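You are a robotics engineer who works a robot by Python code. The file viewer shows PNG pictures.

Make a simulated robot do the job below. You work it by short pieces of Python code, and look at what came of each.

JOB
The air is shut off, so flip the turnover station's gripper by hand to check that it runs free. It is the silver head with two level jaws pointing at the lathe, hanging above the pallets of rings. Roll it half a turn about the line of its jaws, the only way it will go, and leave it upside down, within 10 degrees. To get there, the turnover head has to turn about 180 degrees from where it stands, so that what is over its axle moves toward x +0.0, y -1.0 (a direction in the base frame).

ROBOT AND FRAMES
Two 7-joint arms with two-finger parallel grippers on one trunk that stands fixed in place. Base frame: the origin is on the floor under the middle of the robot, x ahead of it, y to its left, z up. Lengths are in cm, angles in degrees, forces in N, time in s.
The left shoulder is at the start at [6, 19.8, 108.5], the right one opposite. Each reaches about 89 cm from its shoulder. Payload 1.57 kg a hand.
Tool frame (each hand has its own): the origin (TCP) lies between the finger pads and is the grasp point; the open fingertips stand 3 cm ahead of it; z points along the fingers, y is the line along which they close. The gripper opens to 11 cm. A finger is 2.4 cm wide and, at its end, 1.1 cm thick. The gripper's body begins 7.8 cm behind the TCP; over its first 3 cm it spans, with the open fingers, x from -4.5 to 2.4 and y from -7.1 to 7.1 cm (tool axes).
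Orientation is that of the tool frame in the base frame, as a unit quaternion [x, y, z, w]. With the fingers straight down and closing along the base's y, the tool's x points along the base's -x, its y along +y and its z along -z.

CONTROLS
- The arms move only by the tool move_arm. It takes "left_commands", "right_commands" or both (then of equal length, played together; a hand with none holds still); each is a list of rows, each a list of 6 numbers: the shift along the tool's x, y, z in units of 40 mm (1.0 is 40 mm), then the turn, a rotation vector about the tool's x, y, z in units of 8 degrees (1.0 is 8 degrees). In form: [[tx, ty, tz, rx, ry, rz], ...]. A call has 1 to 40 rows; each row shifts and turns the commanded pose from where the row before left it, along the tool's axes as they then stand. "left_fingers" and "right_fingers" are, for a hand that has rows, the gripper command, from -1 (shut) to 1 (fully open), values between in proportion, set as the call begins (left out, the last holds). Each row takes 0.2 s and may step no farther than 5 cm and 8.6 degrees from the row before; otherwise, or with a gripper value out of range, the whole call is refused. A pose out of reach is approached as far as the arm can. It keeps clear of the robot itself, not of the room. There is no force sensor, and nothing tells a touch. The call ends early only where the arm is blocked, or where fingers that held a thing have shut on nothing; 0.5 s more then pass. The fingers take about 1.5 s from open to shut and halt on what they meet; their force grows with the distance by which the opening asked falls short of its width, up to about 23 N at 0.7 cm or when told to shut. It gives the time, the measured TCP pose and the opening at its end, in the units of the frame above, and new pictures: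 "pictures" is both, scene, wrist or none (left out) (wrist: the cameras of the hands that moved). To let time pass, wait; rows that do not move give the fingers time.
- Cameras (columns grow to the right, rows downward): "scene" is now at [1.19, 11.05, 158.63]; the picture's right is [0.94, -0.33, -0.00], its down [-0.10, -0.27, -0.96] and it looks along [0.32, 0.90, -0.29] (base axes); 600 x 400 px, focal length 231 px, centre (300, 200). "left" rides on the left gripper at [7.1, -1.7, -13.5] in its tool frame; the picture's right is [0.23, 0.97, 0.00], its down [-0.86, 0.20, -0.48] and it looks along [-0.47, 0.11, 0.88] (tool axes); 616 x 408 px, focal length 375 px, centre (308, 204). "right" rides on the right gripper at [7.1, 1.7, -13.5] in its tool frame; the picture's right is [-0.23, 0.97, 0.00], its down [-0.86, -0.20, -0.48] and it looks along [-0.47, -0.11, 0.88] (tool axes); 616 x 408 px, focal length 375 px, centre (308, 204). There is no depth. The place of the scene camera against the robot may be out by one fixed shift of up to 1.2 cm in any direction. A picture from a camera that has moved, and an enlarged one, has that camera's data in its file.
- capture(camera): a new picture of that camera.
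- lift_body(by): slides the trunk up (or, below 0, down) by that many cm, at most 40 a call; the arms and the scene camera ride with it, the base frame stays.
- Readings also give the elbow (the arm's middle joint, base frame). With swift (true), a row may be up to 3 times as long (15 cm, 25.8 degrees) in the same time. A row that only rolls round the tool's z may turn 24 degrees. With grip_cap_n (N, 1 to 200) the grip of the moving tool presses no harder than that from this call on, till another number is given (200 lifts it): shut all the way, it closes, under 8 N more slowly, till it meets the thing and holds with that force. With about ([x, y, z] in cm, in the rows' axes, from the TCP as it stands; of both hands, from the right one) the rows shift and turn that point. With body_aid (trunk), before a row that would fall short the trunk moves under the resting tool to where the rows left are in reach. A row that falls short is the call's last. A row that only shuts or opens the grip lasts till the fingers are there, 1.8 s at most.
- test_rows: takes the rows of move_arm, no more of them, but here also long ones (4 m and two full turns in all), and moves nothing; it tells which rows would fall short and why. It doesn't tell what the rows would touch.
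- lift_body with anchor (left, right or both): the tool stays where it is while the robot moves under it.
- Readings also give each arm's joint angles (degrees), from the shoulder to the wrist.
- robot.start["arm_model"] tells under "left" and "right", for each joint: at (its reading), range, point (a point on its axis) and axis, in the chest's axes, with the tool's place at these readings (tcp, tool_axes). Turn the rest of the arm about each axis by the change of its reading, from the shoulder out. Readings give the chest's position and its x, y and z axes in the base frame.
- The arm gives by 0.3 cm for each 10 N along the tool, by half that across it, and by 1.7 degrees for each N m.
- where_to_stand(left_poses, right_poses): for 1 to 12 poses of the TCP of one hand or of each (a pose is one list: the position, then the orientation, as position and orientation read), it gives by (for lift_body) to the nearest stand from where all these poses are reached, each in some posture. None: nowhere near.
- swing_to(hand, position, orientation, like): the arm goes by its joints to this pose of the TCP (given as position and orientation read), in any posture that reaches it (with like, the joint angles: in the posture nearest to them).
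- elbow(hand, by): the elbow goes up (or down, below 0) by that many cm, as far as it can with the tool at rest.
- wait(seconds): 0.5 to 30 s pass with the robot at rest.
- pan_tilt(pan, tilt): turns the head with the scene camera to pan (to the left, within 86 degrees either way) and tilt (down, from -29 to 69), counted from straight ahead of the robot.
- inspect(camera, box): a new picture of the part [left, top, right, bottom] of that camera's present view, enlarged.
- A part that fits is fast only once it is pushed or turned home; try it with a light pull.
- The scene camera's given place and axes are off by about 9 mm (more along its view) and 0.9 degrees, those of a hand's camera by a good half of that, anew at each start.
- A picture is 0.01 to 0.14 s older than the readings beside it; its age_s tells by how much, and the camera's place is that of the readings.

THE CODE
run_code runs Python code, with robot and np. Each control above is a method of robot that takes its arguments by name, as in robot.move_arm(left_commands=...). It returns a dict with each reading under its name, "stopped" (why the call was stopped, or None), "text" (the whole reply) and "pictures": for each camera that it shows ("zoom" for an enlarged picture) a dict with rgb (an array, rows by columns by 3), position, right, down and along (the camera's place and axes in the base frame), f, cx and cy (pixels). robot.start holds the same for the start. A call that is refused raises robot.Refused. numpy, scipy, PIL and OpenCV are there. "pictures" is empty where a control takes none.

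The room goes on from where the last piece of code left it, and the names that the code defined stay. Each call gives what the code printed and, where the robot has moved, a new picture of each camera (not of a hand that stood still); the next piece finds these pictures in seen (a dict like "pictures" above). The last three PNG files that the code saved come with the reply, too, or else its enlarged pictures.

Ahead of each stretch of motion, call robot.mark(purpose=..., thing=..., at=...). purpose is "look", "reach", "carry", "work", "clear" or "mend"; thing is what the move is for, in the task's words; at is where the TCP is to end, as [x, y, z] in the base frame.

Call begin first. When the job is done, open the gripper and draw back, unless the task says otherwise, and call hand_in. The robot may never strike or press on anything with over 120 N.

Request:
begin()

```text
The code runs in /workdir/runs/start0.
time_s: 0.0
left_position: [54.88, 19.85, 108.51]
left_orientation: [0.0, 1.0, -0.001, 0.0]
left_opening: 10.99
left_joint angles: [-30.0, 26.3, -28.5, 78.3, -7.9, 79.6, 5.3]
left_elbow: [20.84, 22.57, 135.35]
right_position: [54.95, -19.99, 108.5]
right_orientation: [0.0, 1.0, 0.0, 0.0]
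right_opening: 11.01
right_joint angles: [-17.7, 24.4, -11.0, 78.3, -15.6, 80.7, 10.5]
right_elbow: [21.14, -25.17, 135.04]
trunk travel left (down, up): [-53.3, 5.7]
chest position: [0.24, -0.01, 108.46]
chest axes: [[1.0, 0.0, -0.002], [0.0, 1.0, 0.0], [0.002, 0.0, 1.0]]
head pan, tilt: [70.7, 16.5]
at 0 s; pictures: scene, right, left
```

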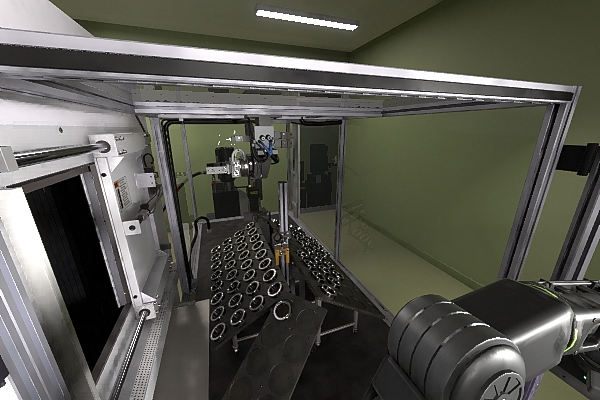

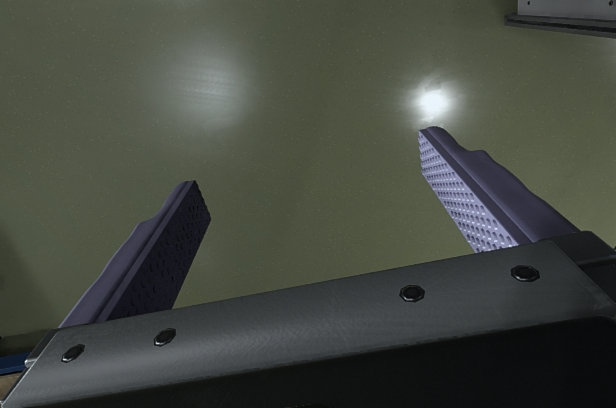

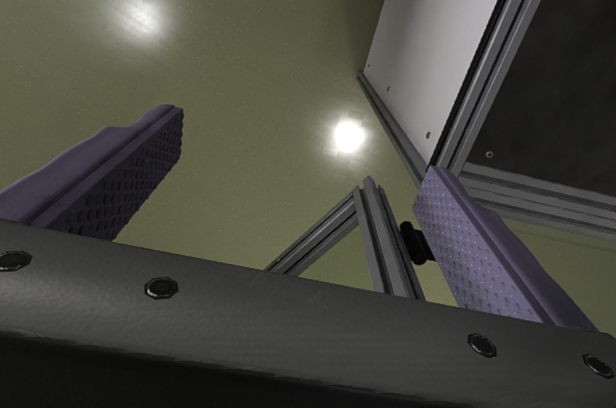

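```python
import json
print(robot.start.keys())
print(robot.start['text'])
print(robot.start['arm_model'])
for k,v in robot.start['pictures'].items():
    print(k,{a:b for a,b in v.items() if a!='rgb'})
r=robot.inspect(camera='scene',box=[190,110,310,210])
z=r['pictures']['zoom']
print({a:b for a,b in z.items() if a!='rgb'}, z['rgb'].shape)
r=robot.inspect(camera='scene',box=[140,90,380,330])
```

```text
dict_keys(['stopped', 'text', 'time_s', 'left_position', 'left_orientation', 'left_opening', 'left_joint angles', 'left_elbow', 'right_position', 'right_orientation', 'right_opening', 'right_joint angles', 'right_elbow', 'trunk travel left (down, up)', 'chest position', 'chest axes', 'head pan, tilt', 'pictures', 'arm_model'])
time_s: 0.0
left_position: [54.88, 19.85, 108.51]
left_orientation: [0.0, 1.0, -0.001, 0.0]
left_opening: 10.99
left_joint angles: [-30.0, 26.3, -28.5, 78.3, -7.9, 79.6, 5.3]
left_elbow: [20.84, 22.57, 135.35]
right_position: [54.95, -19.99, 108.5]
right_orientation: [0.0, 1.0, 0.0, 0.0]
right_opening: 11.01
right_joint angles: [-17.7, 24.4, -11.0, 78.3, -15.6, 80.7, 10.5]
right_elbow: [21.14, -25.17, 135.04]
trunk travel left (down, up): [-53.3, 5.7]
chest position: [0.24, -0.01, 108.46]
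chest axes: [[1.0, 0.0, -0.002], [0.0, 1.0, 0.0], [0.002, 0.0, 1.0]]
head pan, tilt: [70.7, 16.5]
{'left': {'at': [-29.97, 26.34, -28.54, 78.25, -7.9, 79.64, 5.35], 'range': [[-129.0, 129.0], [-84.0, 118.0], [-147.0, 147.0], [2.0, 147.0], [-164.0, 164.0], [-81.0, 81.0], [-172.0, 172.0]], 'point': [[5.82, 14.35, -15.02], [5.79, 19.85, 0.03], [9.32, 20.76, 8.52], [20.9, 22.49, 26.99], [32.08, 21.94, 28.61], [54.4, 19.85, 24.59], [54.42, 19.85, 17.59]], 'axis': [[-0.0018, 0.3429, 0.9394], [0.5001, 0.8138, -0.2961], [-0.3826, -0.0991, -0.9186], [0.0681, 0.9885, -0.135], [-0.98, 0.0916, 0.1766], [0.0931, 0.9957, 0.0002], [-0.0033, 0.0001, 1.0]], 'slides': [False, False, False, False, False, False, False], 'tcp': [54.48, 19.85, 0.29], 'tool_axes': [[-1.0, -0.0001, -0.0033], [-0.0001, 1.0, -0.0001], [0.0033, -0.0001, -1.0]]}, 'right': {'at': [-17.7, 24.39, -10.96, 78.27, -15.58, 80.73, 10.5], 'range': [[-129.0, 129.0], [-84.0, 118.0], [-147.0, 147.0], [2.0, 147.0], [-164.0, 164.0], [-81.0, 81.0], [-172.0, 172.0]], 'point': [[5.82, -14.34, -15.02], [5.79, -19.84, 0.04], [9.41, -21.63, 8.35], [21.13, -25.02, 26.48], [32.26, -23.94, 28.22], [54.38, -19.84, 24.63], [54.4, -19.84, 17.63]], 'axis': [[0.0018, 0.3429, -0.9394], [-0.3046, 0.8949, 0.326], [0.3916, -0.1944, 0.8994], [-0.1339, 0.955, 0.2647], [0.971, 0.1799, -0.1578], [-0.1823, 0.9833, -0.0006], [0.0035, 0.0, -1.0]], 'slides': [False, False, False, False, False, False, False], 'tcp': [54.46, -19.84, 0.33], 'tool_axes': [[-1.0, 0.0001, -0.0035], [0.0001, 1.0, 0.0], [0.0035, 0.0, -1.0]]}}
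scene {'position': array([  1.19,  11.05, 158.63]), 'right': array([ 0.9437, -0.3307, -0.0019]), 'down': array([-0.0959, -0.2684, -0.9585]), 'along': array([ 0.3164,  0.9048, -0.2851]), 'f': 230.8, 'cx': 300.0, 'cy': 200.0, 'age_s': 0.1}
right {'position': array([ 47.73, -18.18, 122.15]), 'right': array([ 2.272e-01,  9.738e-01, -2.000e-04]), 'down': array([ 0.8549, -0.1993,  0.4789]), 'along': array([ 0.4663, -0.109 , -0.8779]), 'f': 375.3, 'cx': 308.0, 'cy': 204.0, 'age_s': 0.109}
left {'position': array([ 47.65,  18.04, 122.05]), 'right': array([-2.279e-01,  9.737e-01, -5.000e-04]), 'down': array([0.8555, 0.2005, 0.4773]), 'along': array([ 0.4649,  0.1084, -0.8787]), 'f': 375.3, 'cx': 308.0, 'cy': 204.0, 'age_s': 0.135}
{'position': array([  1.19,  11.05, 158.63]), 'right': array([ 0.9437, -0.3307, -0.0019]), 'down': array([-0.0959, -0.2684, -0.9585]), 'along': array([ 0.3164,  0.9048, -0.2851]), 'f': 923.3, 'cx': 500.0, 'cy': 360.0, 'age_s': 0.1} (400, 600, 3)
at 0 s; pictures: 002_zoom.png, 003_zoom.png
```

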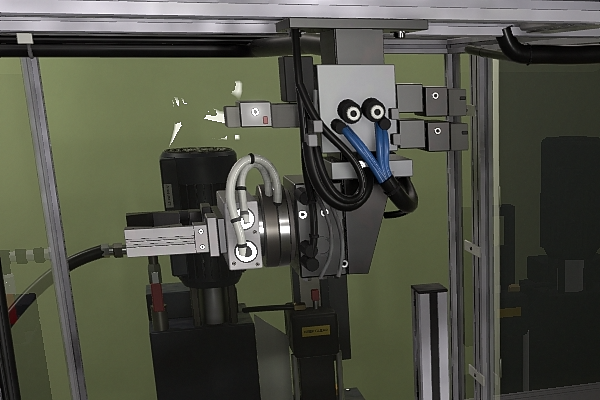

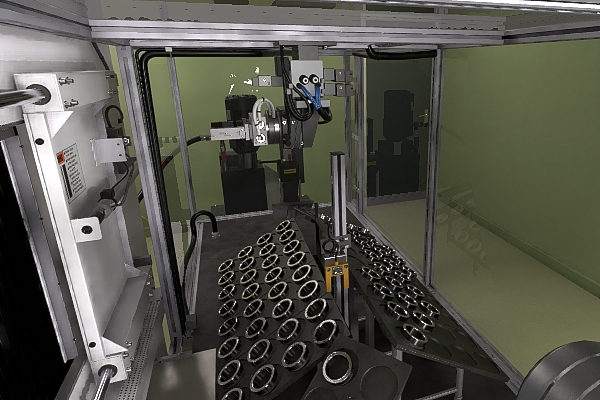

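```python
from PIL import Image
def save(p,name,s=1):
    im=Image.fromarray(np.asarray(p['rgb']).astype(np.uint8))
    if s!=1: im=im.resize((int(im.width*s),int(im.height*s)),Image.LANCZOS)
    im.save(name)
def cam(p): return {a:b for a,b in p.items() if a!='rgb'}
Z0=robot.inspect(camera='scene',box=[200,140,275,190])['pictures']['zoom']
print(cam(Z0))
save(Z0,'a.png',2)
Z1=robot.inspect(camera='scene',box=[190,105,310,205])['pictures']['zoom']
print(cam(Z1))
save(Z1,'b.png',2)
S0=robot.capture(camera='scene')['pictures']['scene']
save(S0,'c.png',2)
```

```text
{'position': array([  1.19,  11.05, 158.63]), 'right': array([ 0.9437, -0.3307, -0.0019]), 'down': array([-0.0959, -0.2684, -0.9585]), 'along': array([ 0.3164,  0.9048, -0.2851]), 'f': 1846.7, 'cx': 800.0, 'cy': 480.0, 'age_s': 0.1}
{'position': array([  1.19,  11.05, 158.63]), 'right': array([ 0.9437, -0.3307, -0.0019]), 'down': array([-0.0959, -0.2684, -0.9585]), 'along': array([ 0.3164,  0.9048, -0.2851]), 'f': 923.3, 'cx': 500.0, 'cy': 380.0, 'age_s': 0.1}
at 0 s; pictures: a.png, b.png, c.png
```

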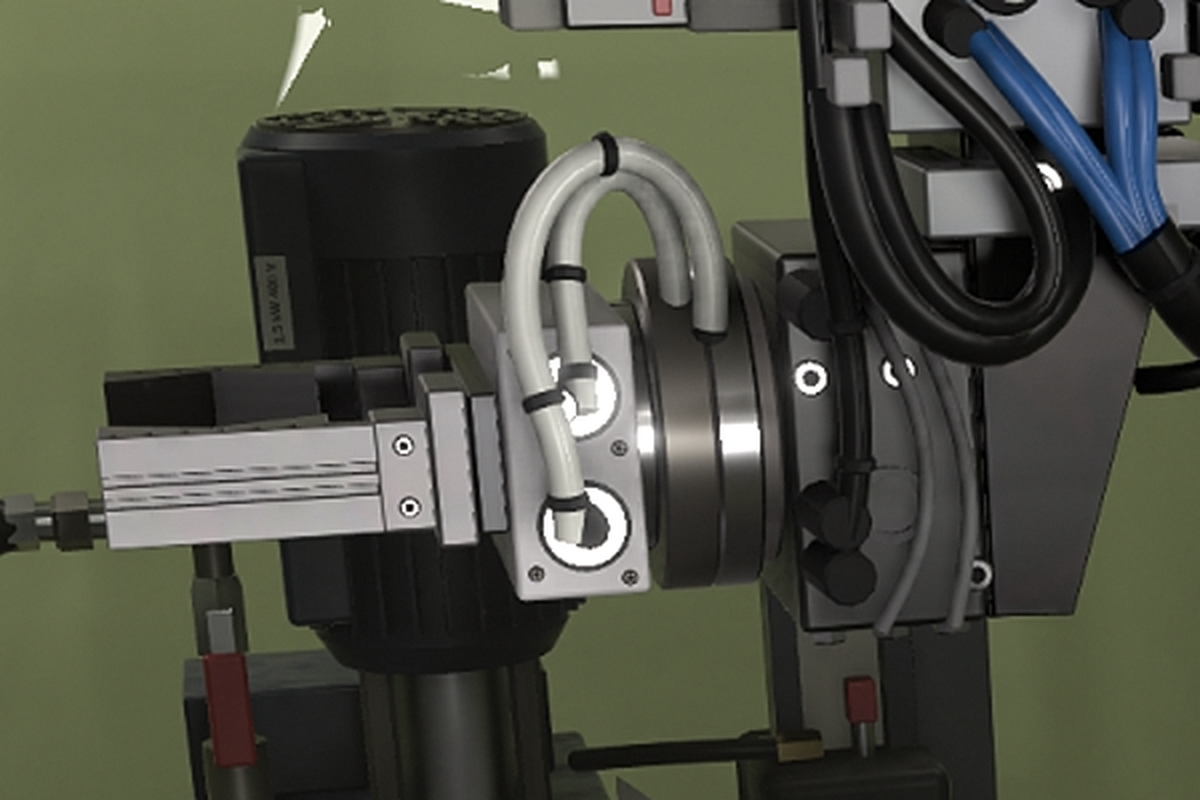

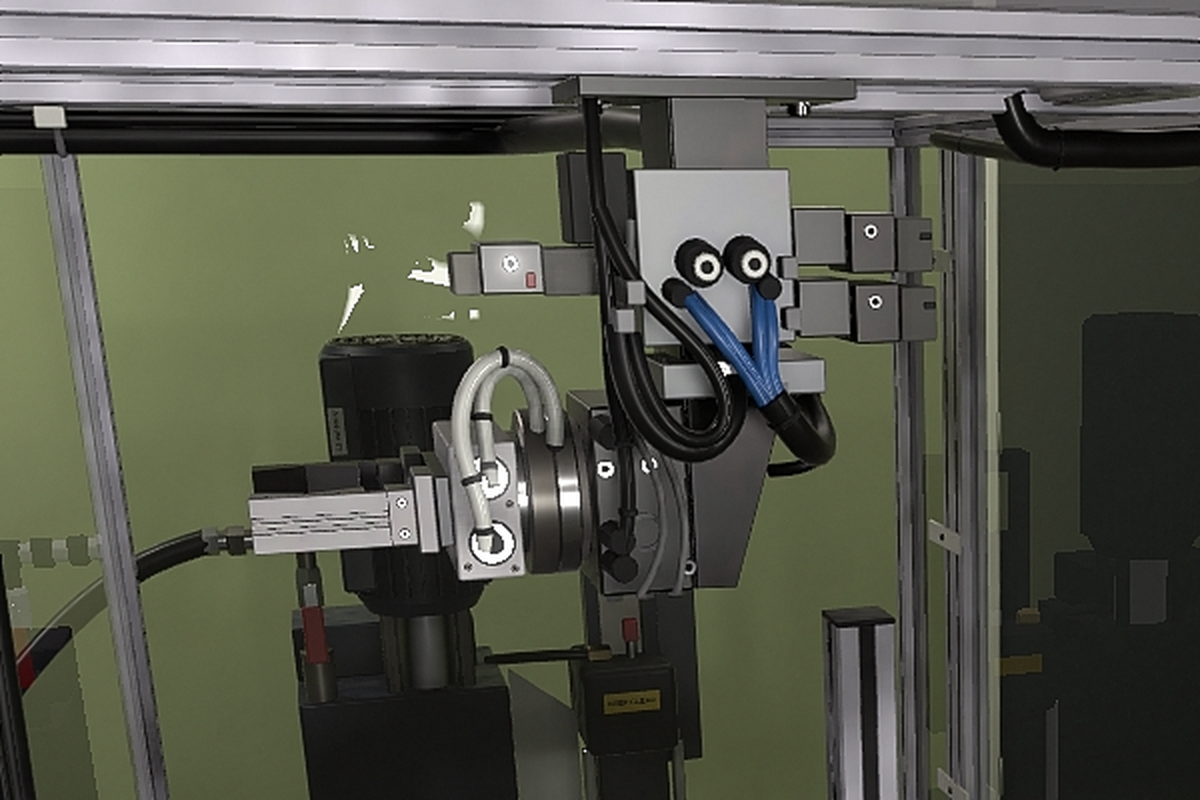

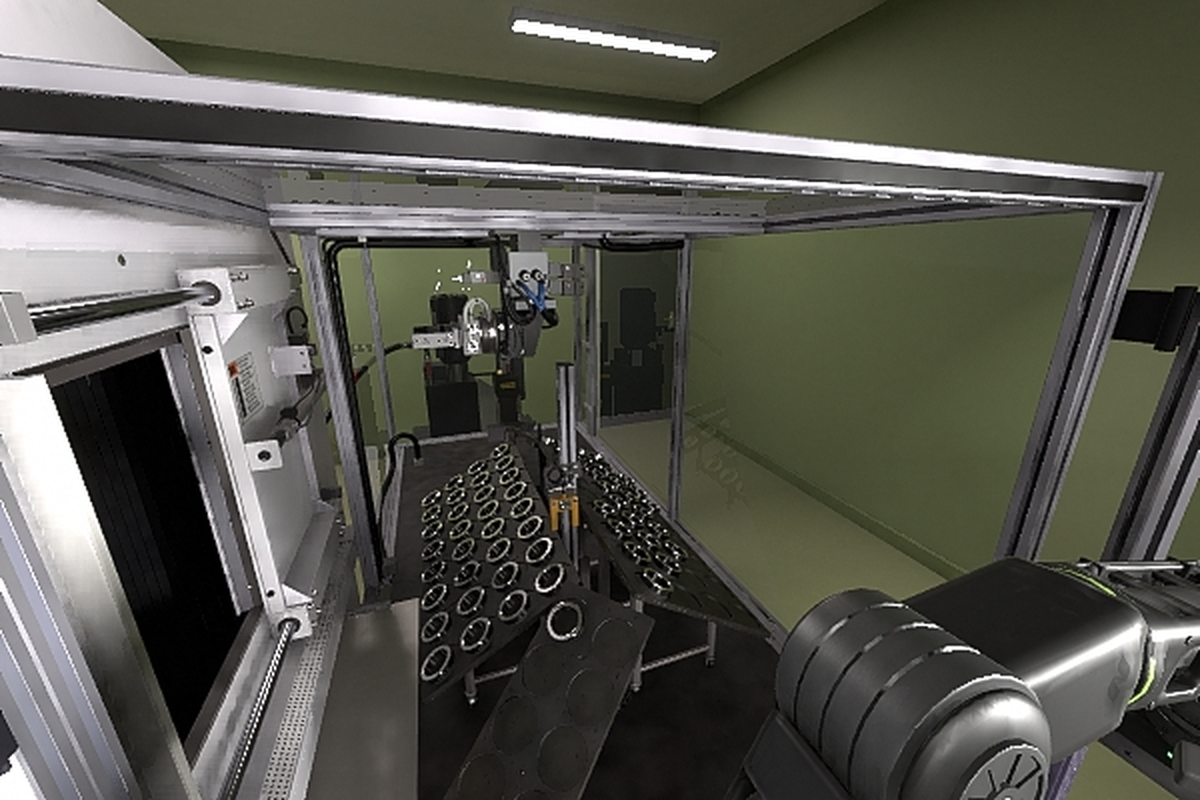

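```python
import time, cv2, pickle
def mosaic(camera='scene',n=5):
    W,H=(600,400) if camera=='scene' else (616,408)
    bw,bh=W/n,H/n
    rows=[];c0=None
    for j in range(n):
        row=[]
        for i in range(n):
            p=robot.inspect(camera=camera,box=[i*bw,j*bh,(i+1)*bw,(j+1)*bh])['pictures']['zoom']
            if c0 is None: c0=cam(p)
            row.append(np.asarray(p['rgb']))
        rows.append(np.hstack(row))
    c0['rgb']=np.vstack(rows)
    return c0
t=time.time()
M0=mosaic()
print(time.time()-t,cam(M0),M0['rgb'].shape)
pickle.dump(M0,open('M0.pkl','wb'))
save(M0,'M0.png')
```

```text
12.21100640296936 {'position': array([  1.19,  11.05, 158.63]), 'right': array([ 0.9437, -0.3307, -0.0019]), 'down': array([-0.0959, -0.2684, -0.9585]), 'along': array([ 0.3164,  0.9048, -0.2851]), 'f': 1154.2, 'cx': 1500.0, 'cy': 1000.0, 'age_s': 0.1} (2000, 3000, 3)
at 0 s; pictures: 029_zoom.png, 030_zoom.png, 031_zoom.png
```

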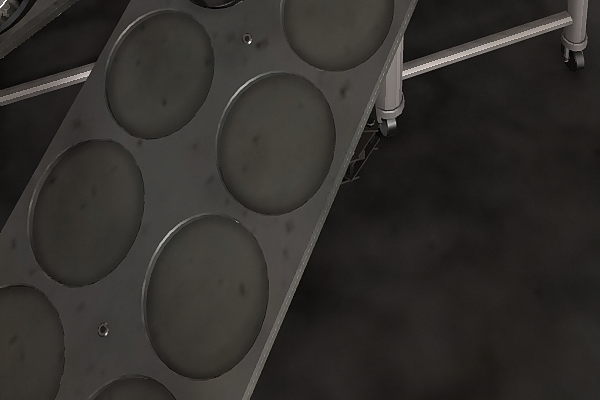

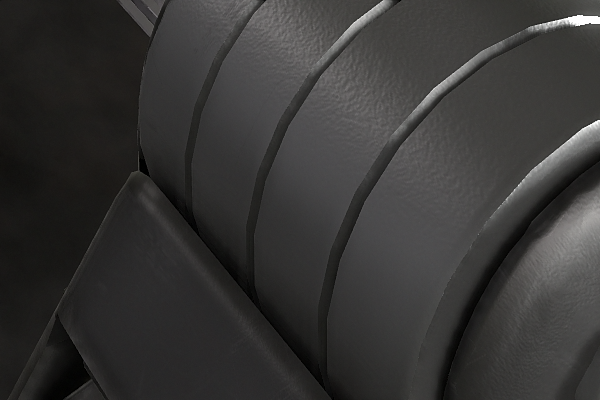

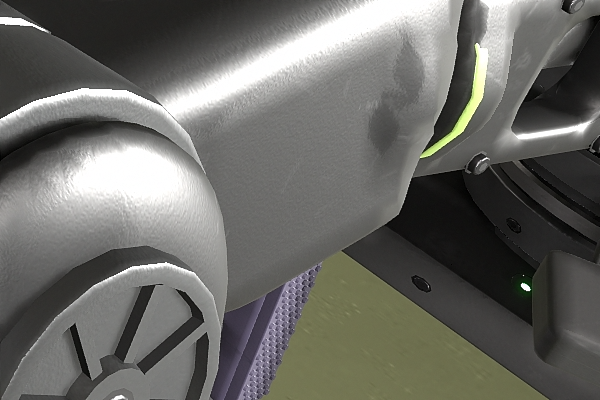

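View /workdir/runs/start0/M0.png

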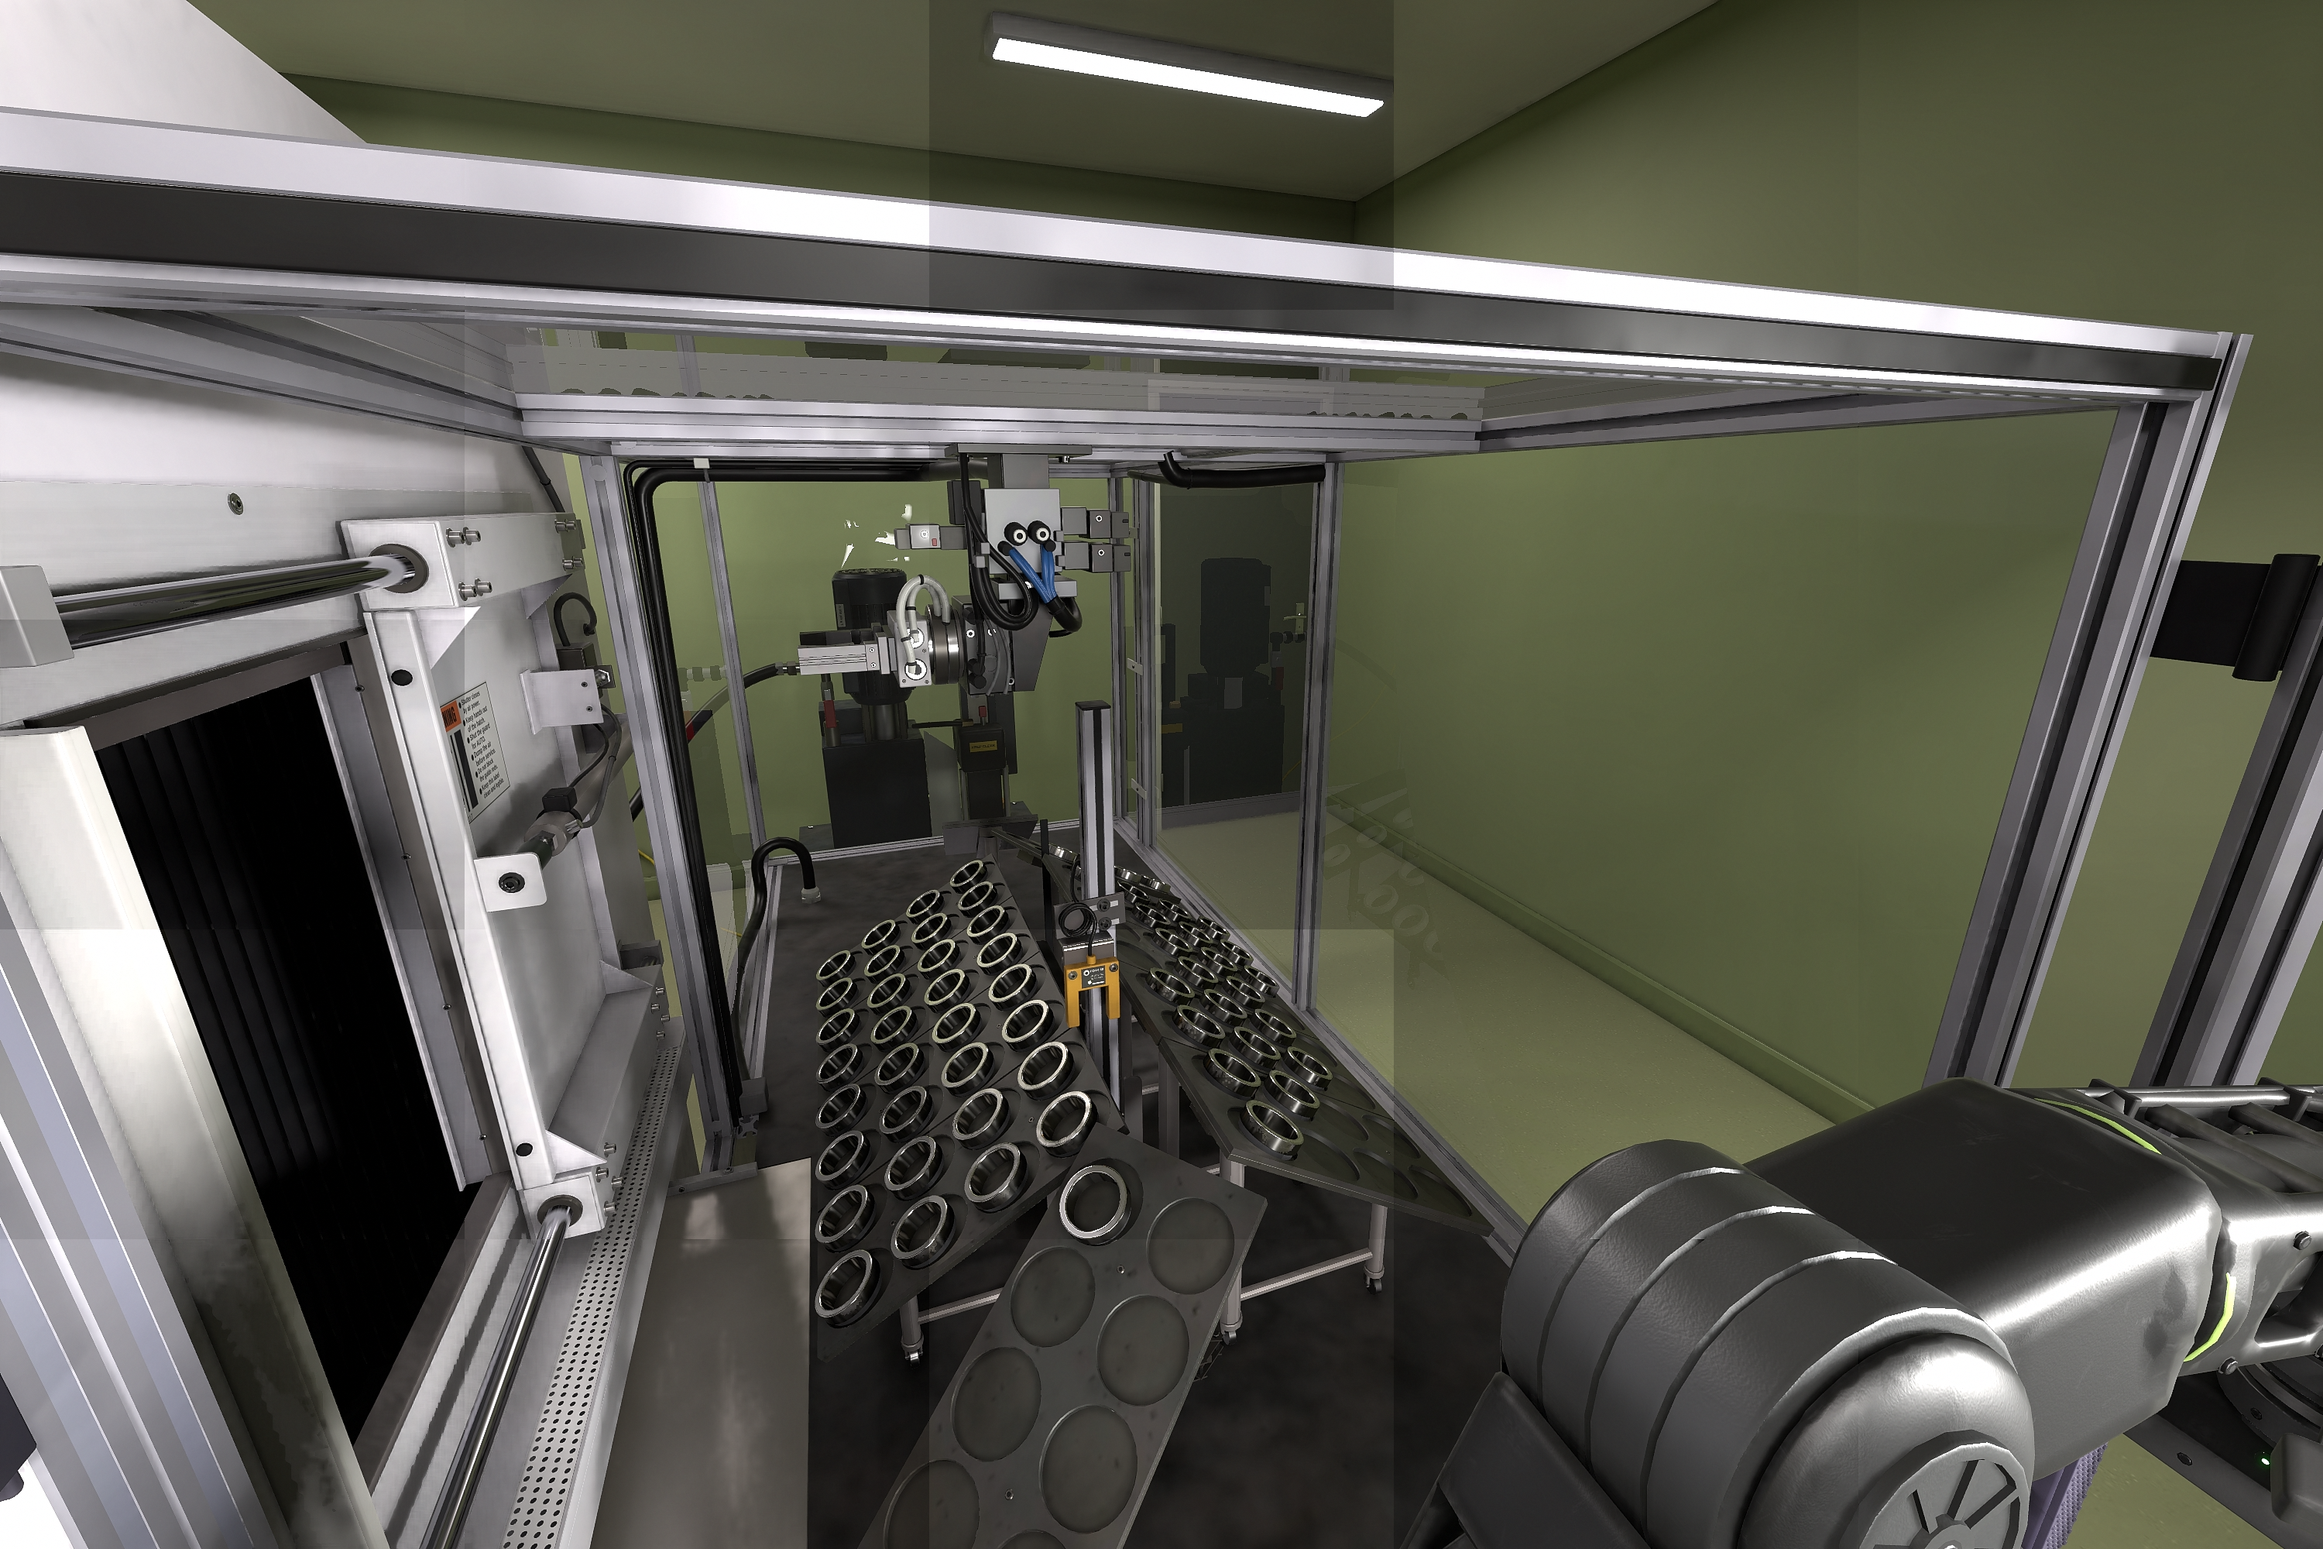

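```python
W0=robot.start['pictures']['left']
robot.mark(purpose='reach',thing="turnover station's gripper",at=[54.9,19.9,113.9])
r=robot.lift_body(by=5.4)
print(r['text'])
M1=mosaic()
print(cam(M1))
pickle.dump(M1,open('M1.pkl','wb'))
Z2=robot.inspect(camera='scene',box=[200,155,275,205])['pictures']['zoom']
save(Z2,'a.png',2); save(M1,'M1.png')
```

```text
time_s: 1.2
left_position: [55.02, 19.91, 113.89]
left_orientation: [0.0, 1.0, -0.001, -0.001]
left_opening: 10.99
left_joint angles: [-29.8, 26.4, -28.2, 78.1, -8.0, 79.7, 5.5]
left_elbow: [21.37, 22.63, 140.62]
right_position: [54.88, -19.87, 113.97]
right_orientation: [0.0, 1.0, 0.0, -0.001]
right_opening: 11.01
right_joint angles: [-17.7, 24.5, -10.9, 78.2, -15.6, 80.8, 10.5]
right_elbow: [21.48, -24.68, 140.12]
trunk travel left (down, up): [-58.7, 0.3]
chest position: [0.24, -0.02, 113.83]
chest axes: [[1.0, 0.0, -0.0021], [0.0, 1.0, 0.0001], [0.0021, -0.0001, 1.0]]
head pan, tilt: [70.7, 16.5]
{'position': array([  1.22,  11.05, 163.99]), 'right': array([ 0.9437, -0.3307, -0.002 ]), 'down': array([-0.0961, -0.2684, -0.9585]), 'along': array([ 0.3164,  0.9048, -0.2851]), 'f': 1154.2, 'cx': 1500.0, 'cy': 1000.0, 'age_s': 0.114}
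at 1 s; pictures: scene, right, left, a.png
```

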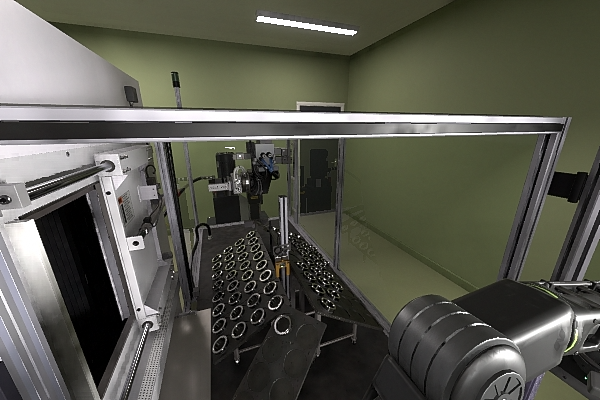

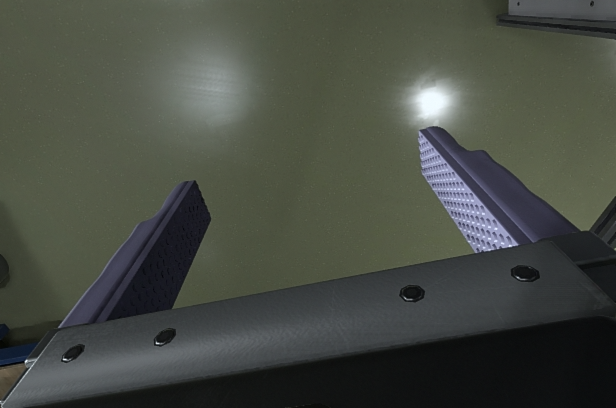

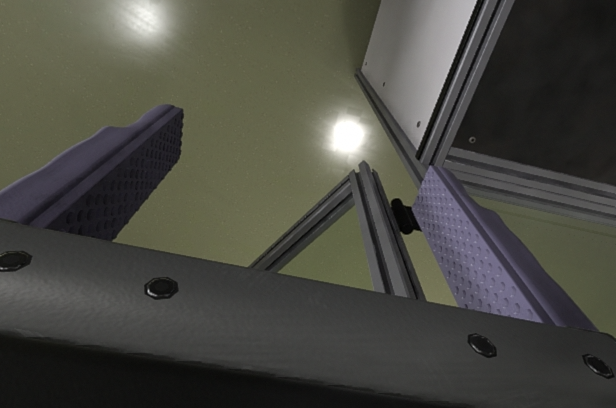

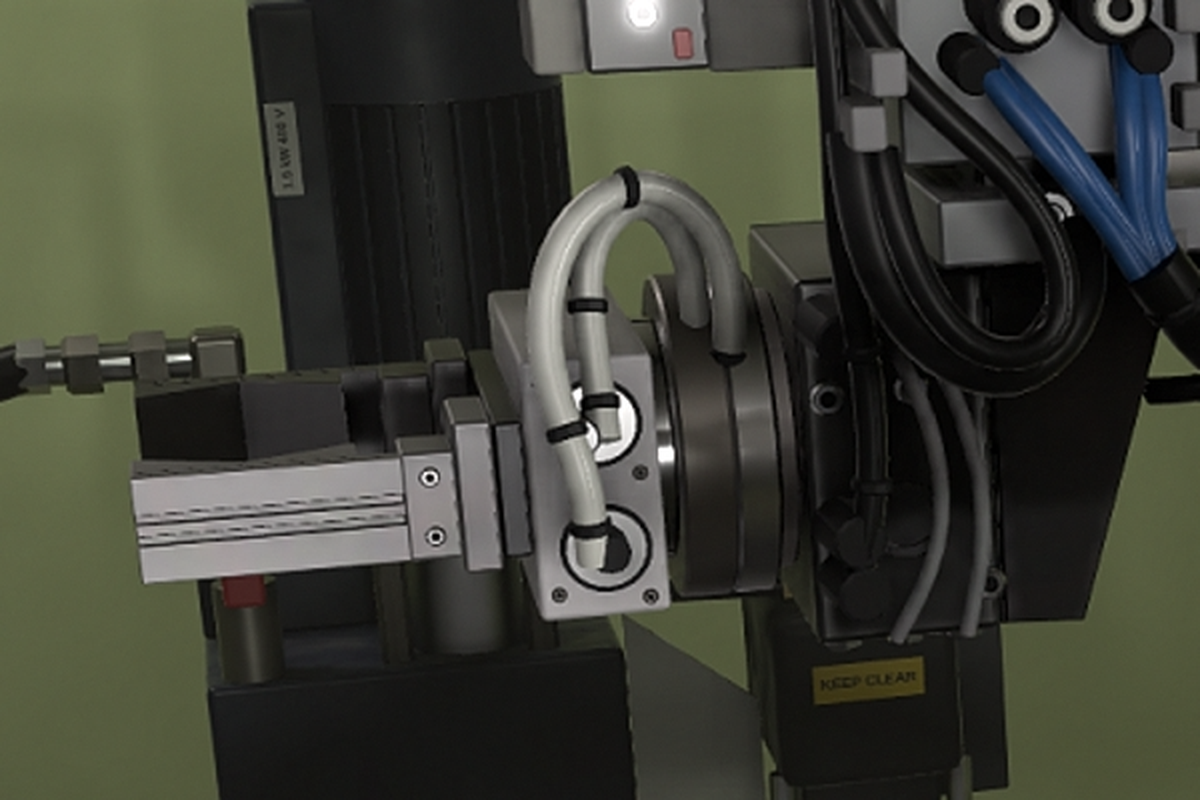

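```python
def ray(c,u,v):
    d=np.array(c['along'])+(u-c['cx'])/c['f']*np.array(c['right'])+(v-c['cy'])/c['f']*np.array(c['down'])
    return np.array(c['position'],float),d/np.linalg.norm(d)
def tri(rays):
    A=np.zeros((3,3));b=np.zeros(3)
    for o,d in rays:
        P=np.eye(3)-np.outer(d,d);A+=P;b+=P@o
    x=np.linalg.solve(A,b)
    return x,[float(np.linalg.norm(np.cross(x-o,d))) for o,d in rays]
def proj(c,P):
    d=np.asarray(P,float)-c['position']
    z=d@c['along']
    return np.stack([c['cx']+c['f']*(d@c['right'])/z,c['cy']+c['f']*(d@c['down'])/z],-1)
np.set_printoptions(precision=2,suppress=True,linewidth=160)
pts={'njaw tip top':((98,440),(132,478)),'njaw tip bot':((108,547),(143,582)),'screw1':((404,445),(429,477)),'screw2':((410,508),(436,537)),
'fjaw tip top':((104,372),(135,381)),'bs1':((536,574),(559,596)),'bs2':((630,577),(651,596)),'bs3':((619,447),(640,471)),'body far tl':((467,284),(489,292)),
'body near tr':((627,324),(649,354)),'body near br':((650,589),(669,610)),'body near bl':((520,600),(543,620)),'tie':((606,152),(628,187)),'far slide':((402,335),(425,340)),'near slide':((429,393),(455,425)),'housing far':((735,222),(751,226)),'housing screw':((811,377),(826,399)),'njaw root top':((376,424),(402,457)),'njaw root bot':((387,532),(412,561))}
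for k,(a,b) in pts.items():
    x,e=tri([ray(Z0,a[0]/2,a[1]/2),ray(Z2,b[0]/2,b[1]/2)])
    print(k,x,np.round(e,2))
# dense-ish stereo by SIFT
g0=cv2.cvtColor(M0['rgb'],cv2.COLOR_RGB2GRAY);g1=cv2.cvtColor(M1['rgb'],cv2.COLOR_RGB2GRAY)
sift=cv2.SIFT_create(20000,contrastThreshold=0.02)
k0,d0=sift.detectAndCompute(g0,None);k1,d1=sift.detectAndCompute(g1,None)
ms=cv2.BFMatcher().knnMatch(d0,d1,k=2)
cloud=[]
for m,n in ms:
    if m.distance<0.7*n.distance:
        a=np.array(k0[m.queryIdx].pt)+.5;b=np.array(k1[m.trainIdx].pt)+.5
        if np.linalg.norm(a-b)<8: continue
        x,e=tri([ray(M0,*a),ray(M1,*b)])
        dist=(x-M0['position'])@M0['along']
        if dist>5 and e[0]/dist*1154<1.0: cloud.append([*a,*x])
cloud=np.array(cloud);print(len(cloud))
im=M0['rgb'].copy();used=[]
for u,v,x,y,z in cloud:
    if all(abs(u-a)>150 or abs(v-b)>34 for a,b in used):
        used.append((u,v));cv2.circle(im,(int(u),int(v)),5,(255,0,0),-1)
        cv2.putText(im,f'{x:.0f},{y:.0f},{z:.0f}',(int(u)+5,int(v)),cv2.FONT_HERSHEY_SIMPLEX,0.75,(0,0,0),5)
        cv2.putText(im,f'{x:.0f},{y:.0f},{z:.0f}',(int(u)+5,int(v)),cv2.FONT_HERSHEY_SIMPLEX,0.75,(255,255,0),2)
Image.fromarray(im).save('cloud.png')
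```

```text
njaw tip top [ -2.53  86.01 148.23] [0.03 0.03]
njaw tip bot [ -2.54  85.56 146.28] [0.04 0.04]
screw1 [  2.92  85.73 147.89] [0.01 0.01]
screw2 [  2.94  85.81 146.66] [0.02 0.02]
fjaw tip top [ -2.73  95.71 148.32] [0.03 0.03]
bs1 [  5.2   86.27 145.14] [0.02 0.02]
bs2 [  7.02  86.5  144.92] [0.02 0.02]
bs3 [  7.01  86.58 147.52] [0.02 0.02]
body far tl [  4.73  94.62 149.99] [0.02 0.02]
body near tr [  7.32  86.17 149.98] [0.03 0.03]
body near br [  7.31  85.68 144.81] [0.01 0.01]
body near bl [  4.88  86.68 144.57] [0.02 0.02]
tie [  7.22  86.81 153.24] [0.02 0.02]
far slide [  3.32  95.5  148.86] [0.02 0.02]
near slide [  3.49  86.12 148.82] [0.02 0.02]
housing far [ 10.47  94.86 151.1 ] [0.01 0.01]
housing screw [ 10.85  86.72 148.71] [0. 0.]
njaw root top [  2.45  85.86 148.31] [0.01 0.01]
njaw root bot [  2.45  85.73 146.23] [0.01 0.01]
576
at 1 s; pictures: none, as the robot has not moved
```

View /workdir/runs/start0/cloud.png

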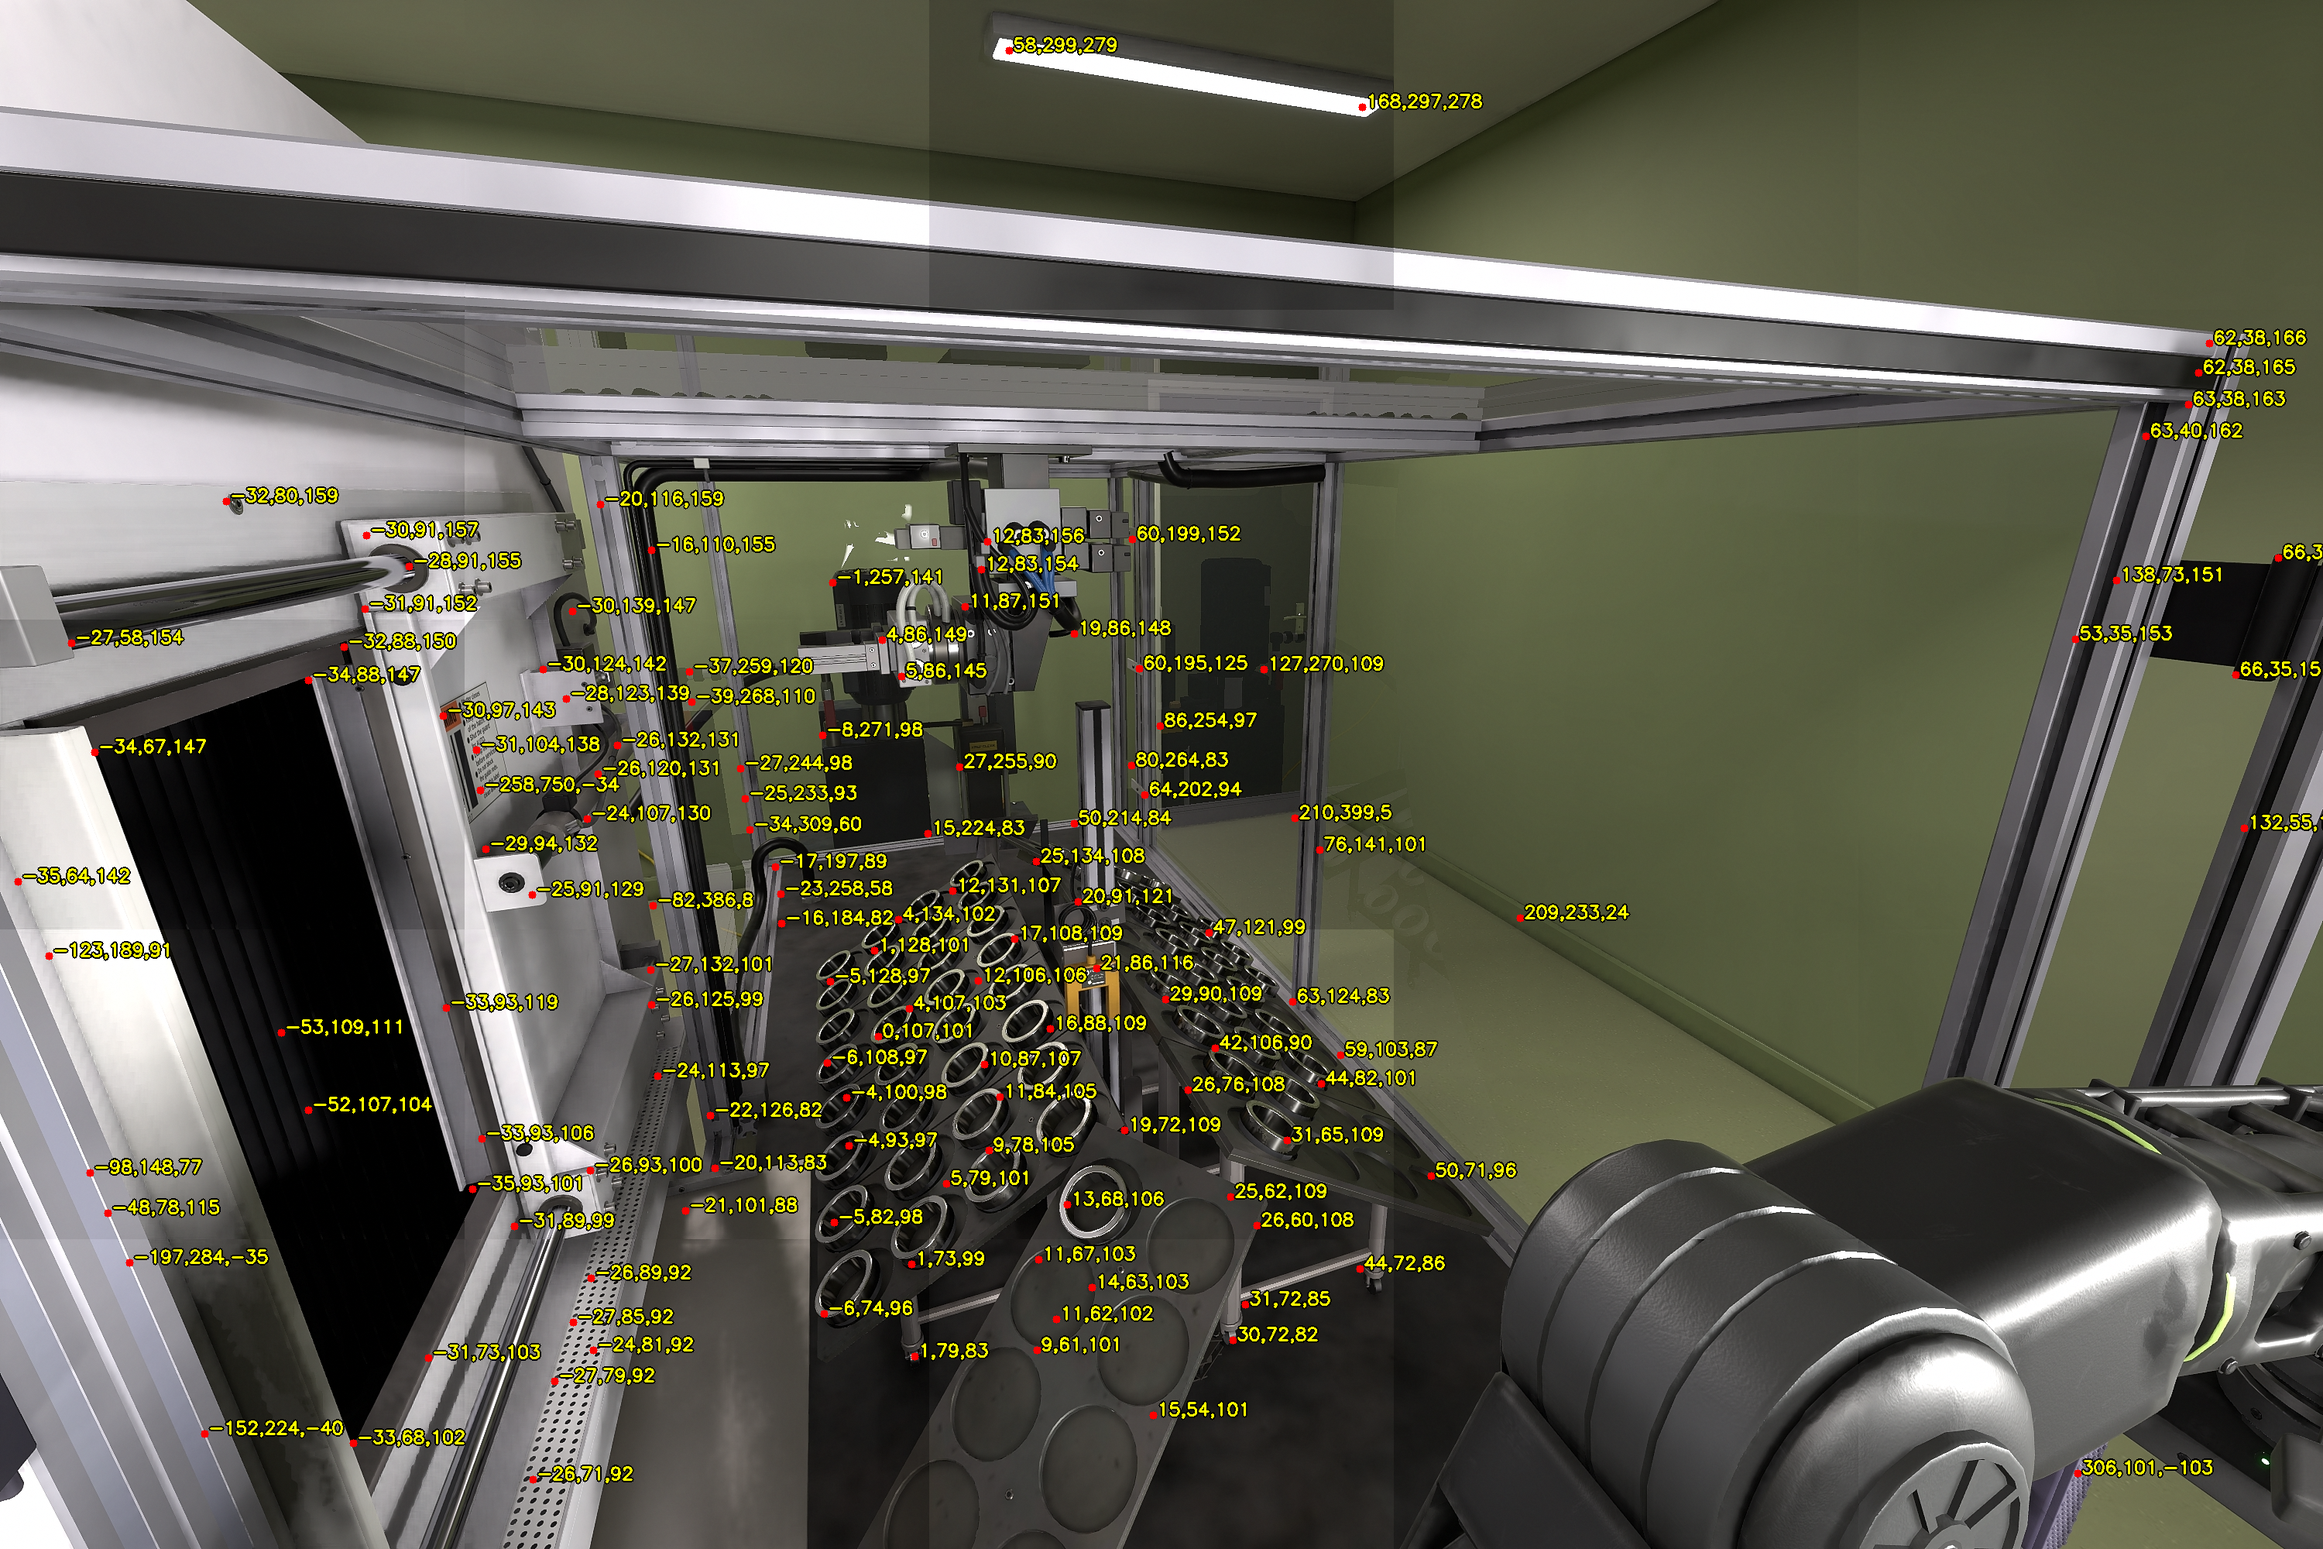

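```python
from scipy.spatial.transform import Rotation as Rot, Slerp
from scipy.optimize import least_squares
AM=robot.start['arm_model']['left']
q_at=np.array(AM['at']);qr=np.array(AM['range']);JP=np.array(AM['point']);JA=np.array(AM['axis']);JA/=np.linalg.norm(JA,axis=1)[:,None]
state=r
def fk(q,st=None):
    st=st or state
    C=np.array(st['chest position']);CA=np.array(st['chest axes']).T
    R=np.eye(3);t=np.zeros(3);P=[]
    for i in range(7):
        P.append(R@JP[i]+t)
        Ri=Rot.from_rotvec(JA[i]*np.radians(q[i]-q_at[i])).as_matrix()
        t=R@(JP[i]-Ri@JP[i])+t;R=R@Ri
    p=R@np.array(AM['tcp'])+t;Rt=R@np.array(AM['tool_axes']).T
    return C+CA@p,CA@Rt,C+np.array(P)@CA.T
print(fk(r['left_joint angles']))
def ik(p,R,q0,w=0.003,margin=2):
    def f(q):
        a,b,_=fk(q)
        return np.r_[a-p,30*Rot.from_matrix(b@R.T).as_rotvec(),w*(q-q0)]
    s=least_squares(f,np.clip(q0,qr[:,0]+margin+.01,qr[:,1]-margin-.01),bounds=(qr[:,0]+margin,qr[:,1]-margin))
    return s.x,np.linalg.norm(s.fun[:6])
def Re(e):
    e=np.radians(e);return np.array([[-1,0,0],[0,-np.sin(e),np.cos(e)],[0,np.cos(e),np.sin(e)]]).T
AX=np.array([1.0,90.6,147.3])
q=np.array([60,40,-28,40,0,40,90.])
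for th,e in [(0,-15),(30,-8),(60,3),(90,18),(120,35),(150,50),(180,58),(180,50),(180,65)]:
    t=np.radians(th);c=AX+np.array([0,-4.2*np.cos(t)-1.05*np.sin(t),-4.2*np.sin(t)+1.05*np.cos(t)])
    R=Re(e);p=c-3*R[:,2]+(1.1 if th<100 else 0)*R[:,1]
    q,err=ik(p,R,q);print(th,e,p,q,round(err,2),fk(q)[2][3],fk(q)[2][5])
F1=robot.inspect(camera='left',box=[380,140,616,340])['pictures']['zoom'];save(F1,'a.png',2)
F2=robot.inspect(camera='left',box=[0,80,236,260])['pictures']['zoom'];save(F2,'b.png',2)
Z3=robot.inspect(camera='scene',box=[206,172,242,196])['pictures']['zoom']
im=np.clip(255*(Z3['rgb']/255.)**0.55,0,255);save({'rgb':im},'c.png',2)
```

```text
(array([ 54.77,  19.74, 114.03]), array([[-1.,  0.,  0.],
       [ 0.,  1., -0.],
       [-0., -0., -1.]]), array([[  6.03,  14.33,  98.8 ],
       [  6.03,  19.83, 113.85],
       [  9.59,  20.74, 122.33],
       [ 21.24,  22.47, 140.75],
       [ 32.42,  21.89, 142.37],
       [ 54.73,  19.74, 138.33],
       [ 54.74,  19.74, 131.33]]))
0 -15 [  1.    83.79 150.19] [ 21.78 -18.01 -49.04  61.34 -33.68  35.29 -77.55] 0.01 [ -1.74  29.96 142.12] [  1.01  60.31 156.48]
30 -8 [  1.    83.62 147.62] [ 37.7  -20.73 -39.32  77.7  -41.22  17.41 -66.17] 0.0 [ -1.93  26.97 142.97] [  1.    59.56 151.  ]
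60 3 [  1.    84.54 145.13] [ 66.53 -15.22 -24.97  89.97 -19.59  -9.49 -76.23] 0.01 [  2.67  26.62 143.93] [  0.99  60.27 143.86]
90 18 [  1.    86.36 143.22] [ 68.51  -7.01 -26.93  94.8  -10.19 -36.92 -81.07] 0.0 [  4.3   30.5  142.92] [  1.    63.25 135.71]
120 35 [  1.    89.33 141.42] [ 72.87  10.33 -27.74  86.87  -2.15 -61.7  -77.84] 0.0 [  6.98  38.26 138.78] [  1.    69.43 127.48]
150 50 [  1.    91.78 141.99] [ 78.8   26.69 -25.95  68.01   6.82 -72.84 -76.63] 0.0 [  7.73  44.47 132.61] [  1.    76.16 123.38]
180 58 [  1.    93.21 143.71] [ 83.57  37.05 -24.3   49.55  11.87 -72.58 -77.55] 0.0 [  6.93  47.5  127.82] [  1.    80.33 123.1 ]
180 50 [  1.    92.87 143.95] [ 80.31  27.84 -25.06  62.29   6.92 -68.43 -76.7 ] 0.0 [  7.43  44.88 132.08] [  1.    77.25 125.34]
180 65 [  1.    93.53 143.53] [ 89.21  49.02 -20.61  28.68  15.04 -71.44 -80.53] 0.01 [  5.11  49.82 121.7 ] [  1.    83.25 121.51]
at 1 s; pictures: a.png, b.png, c.png
```

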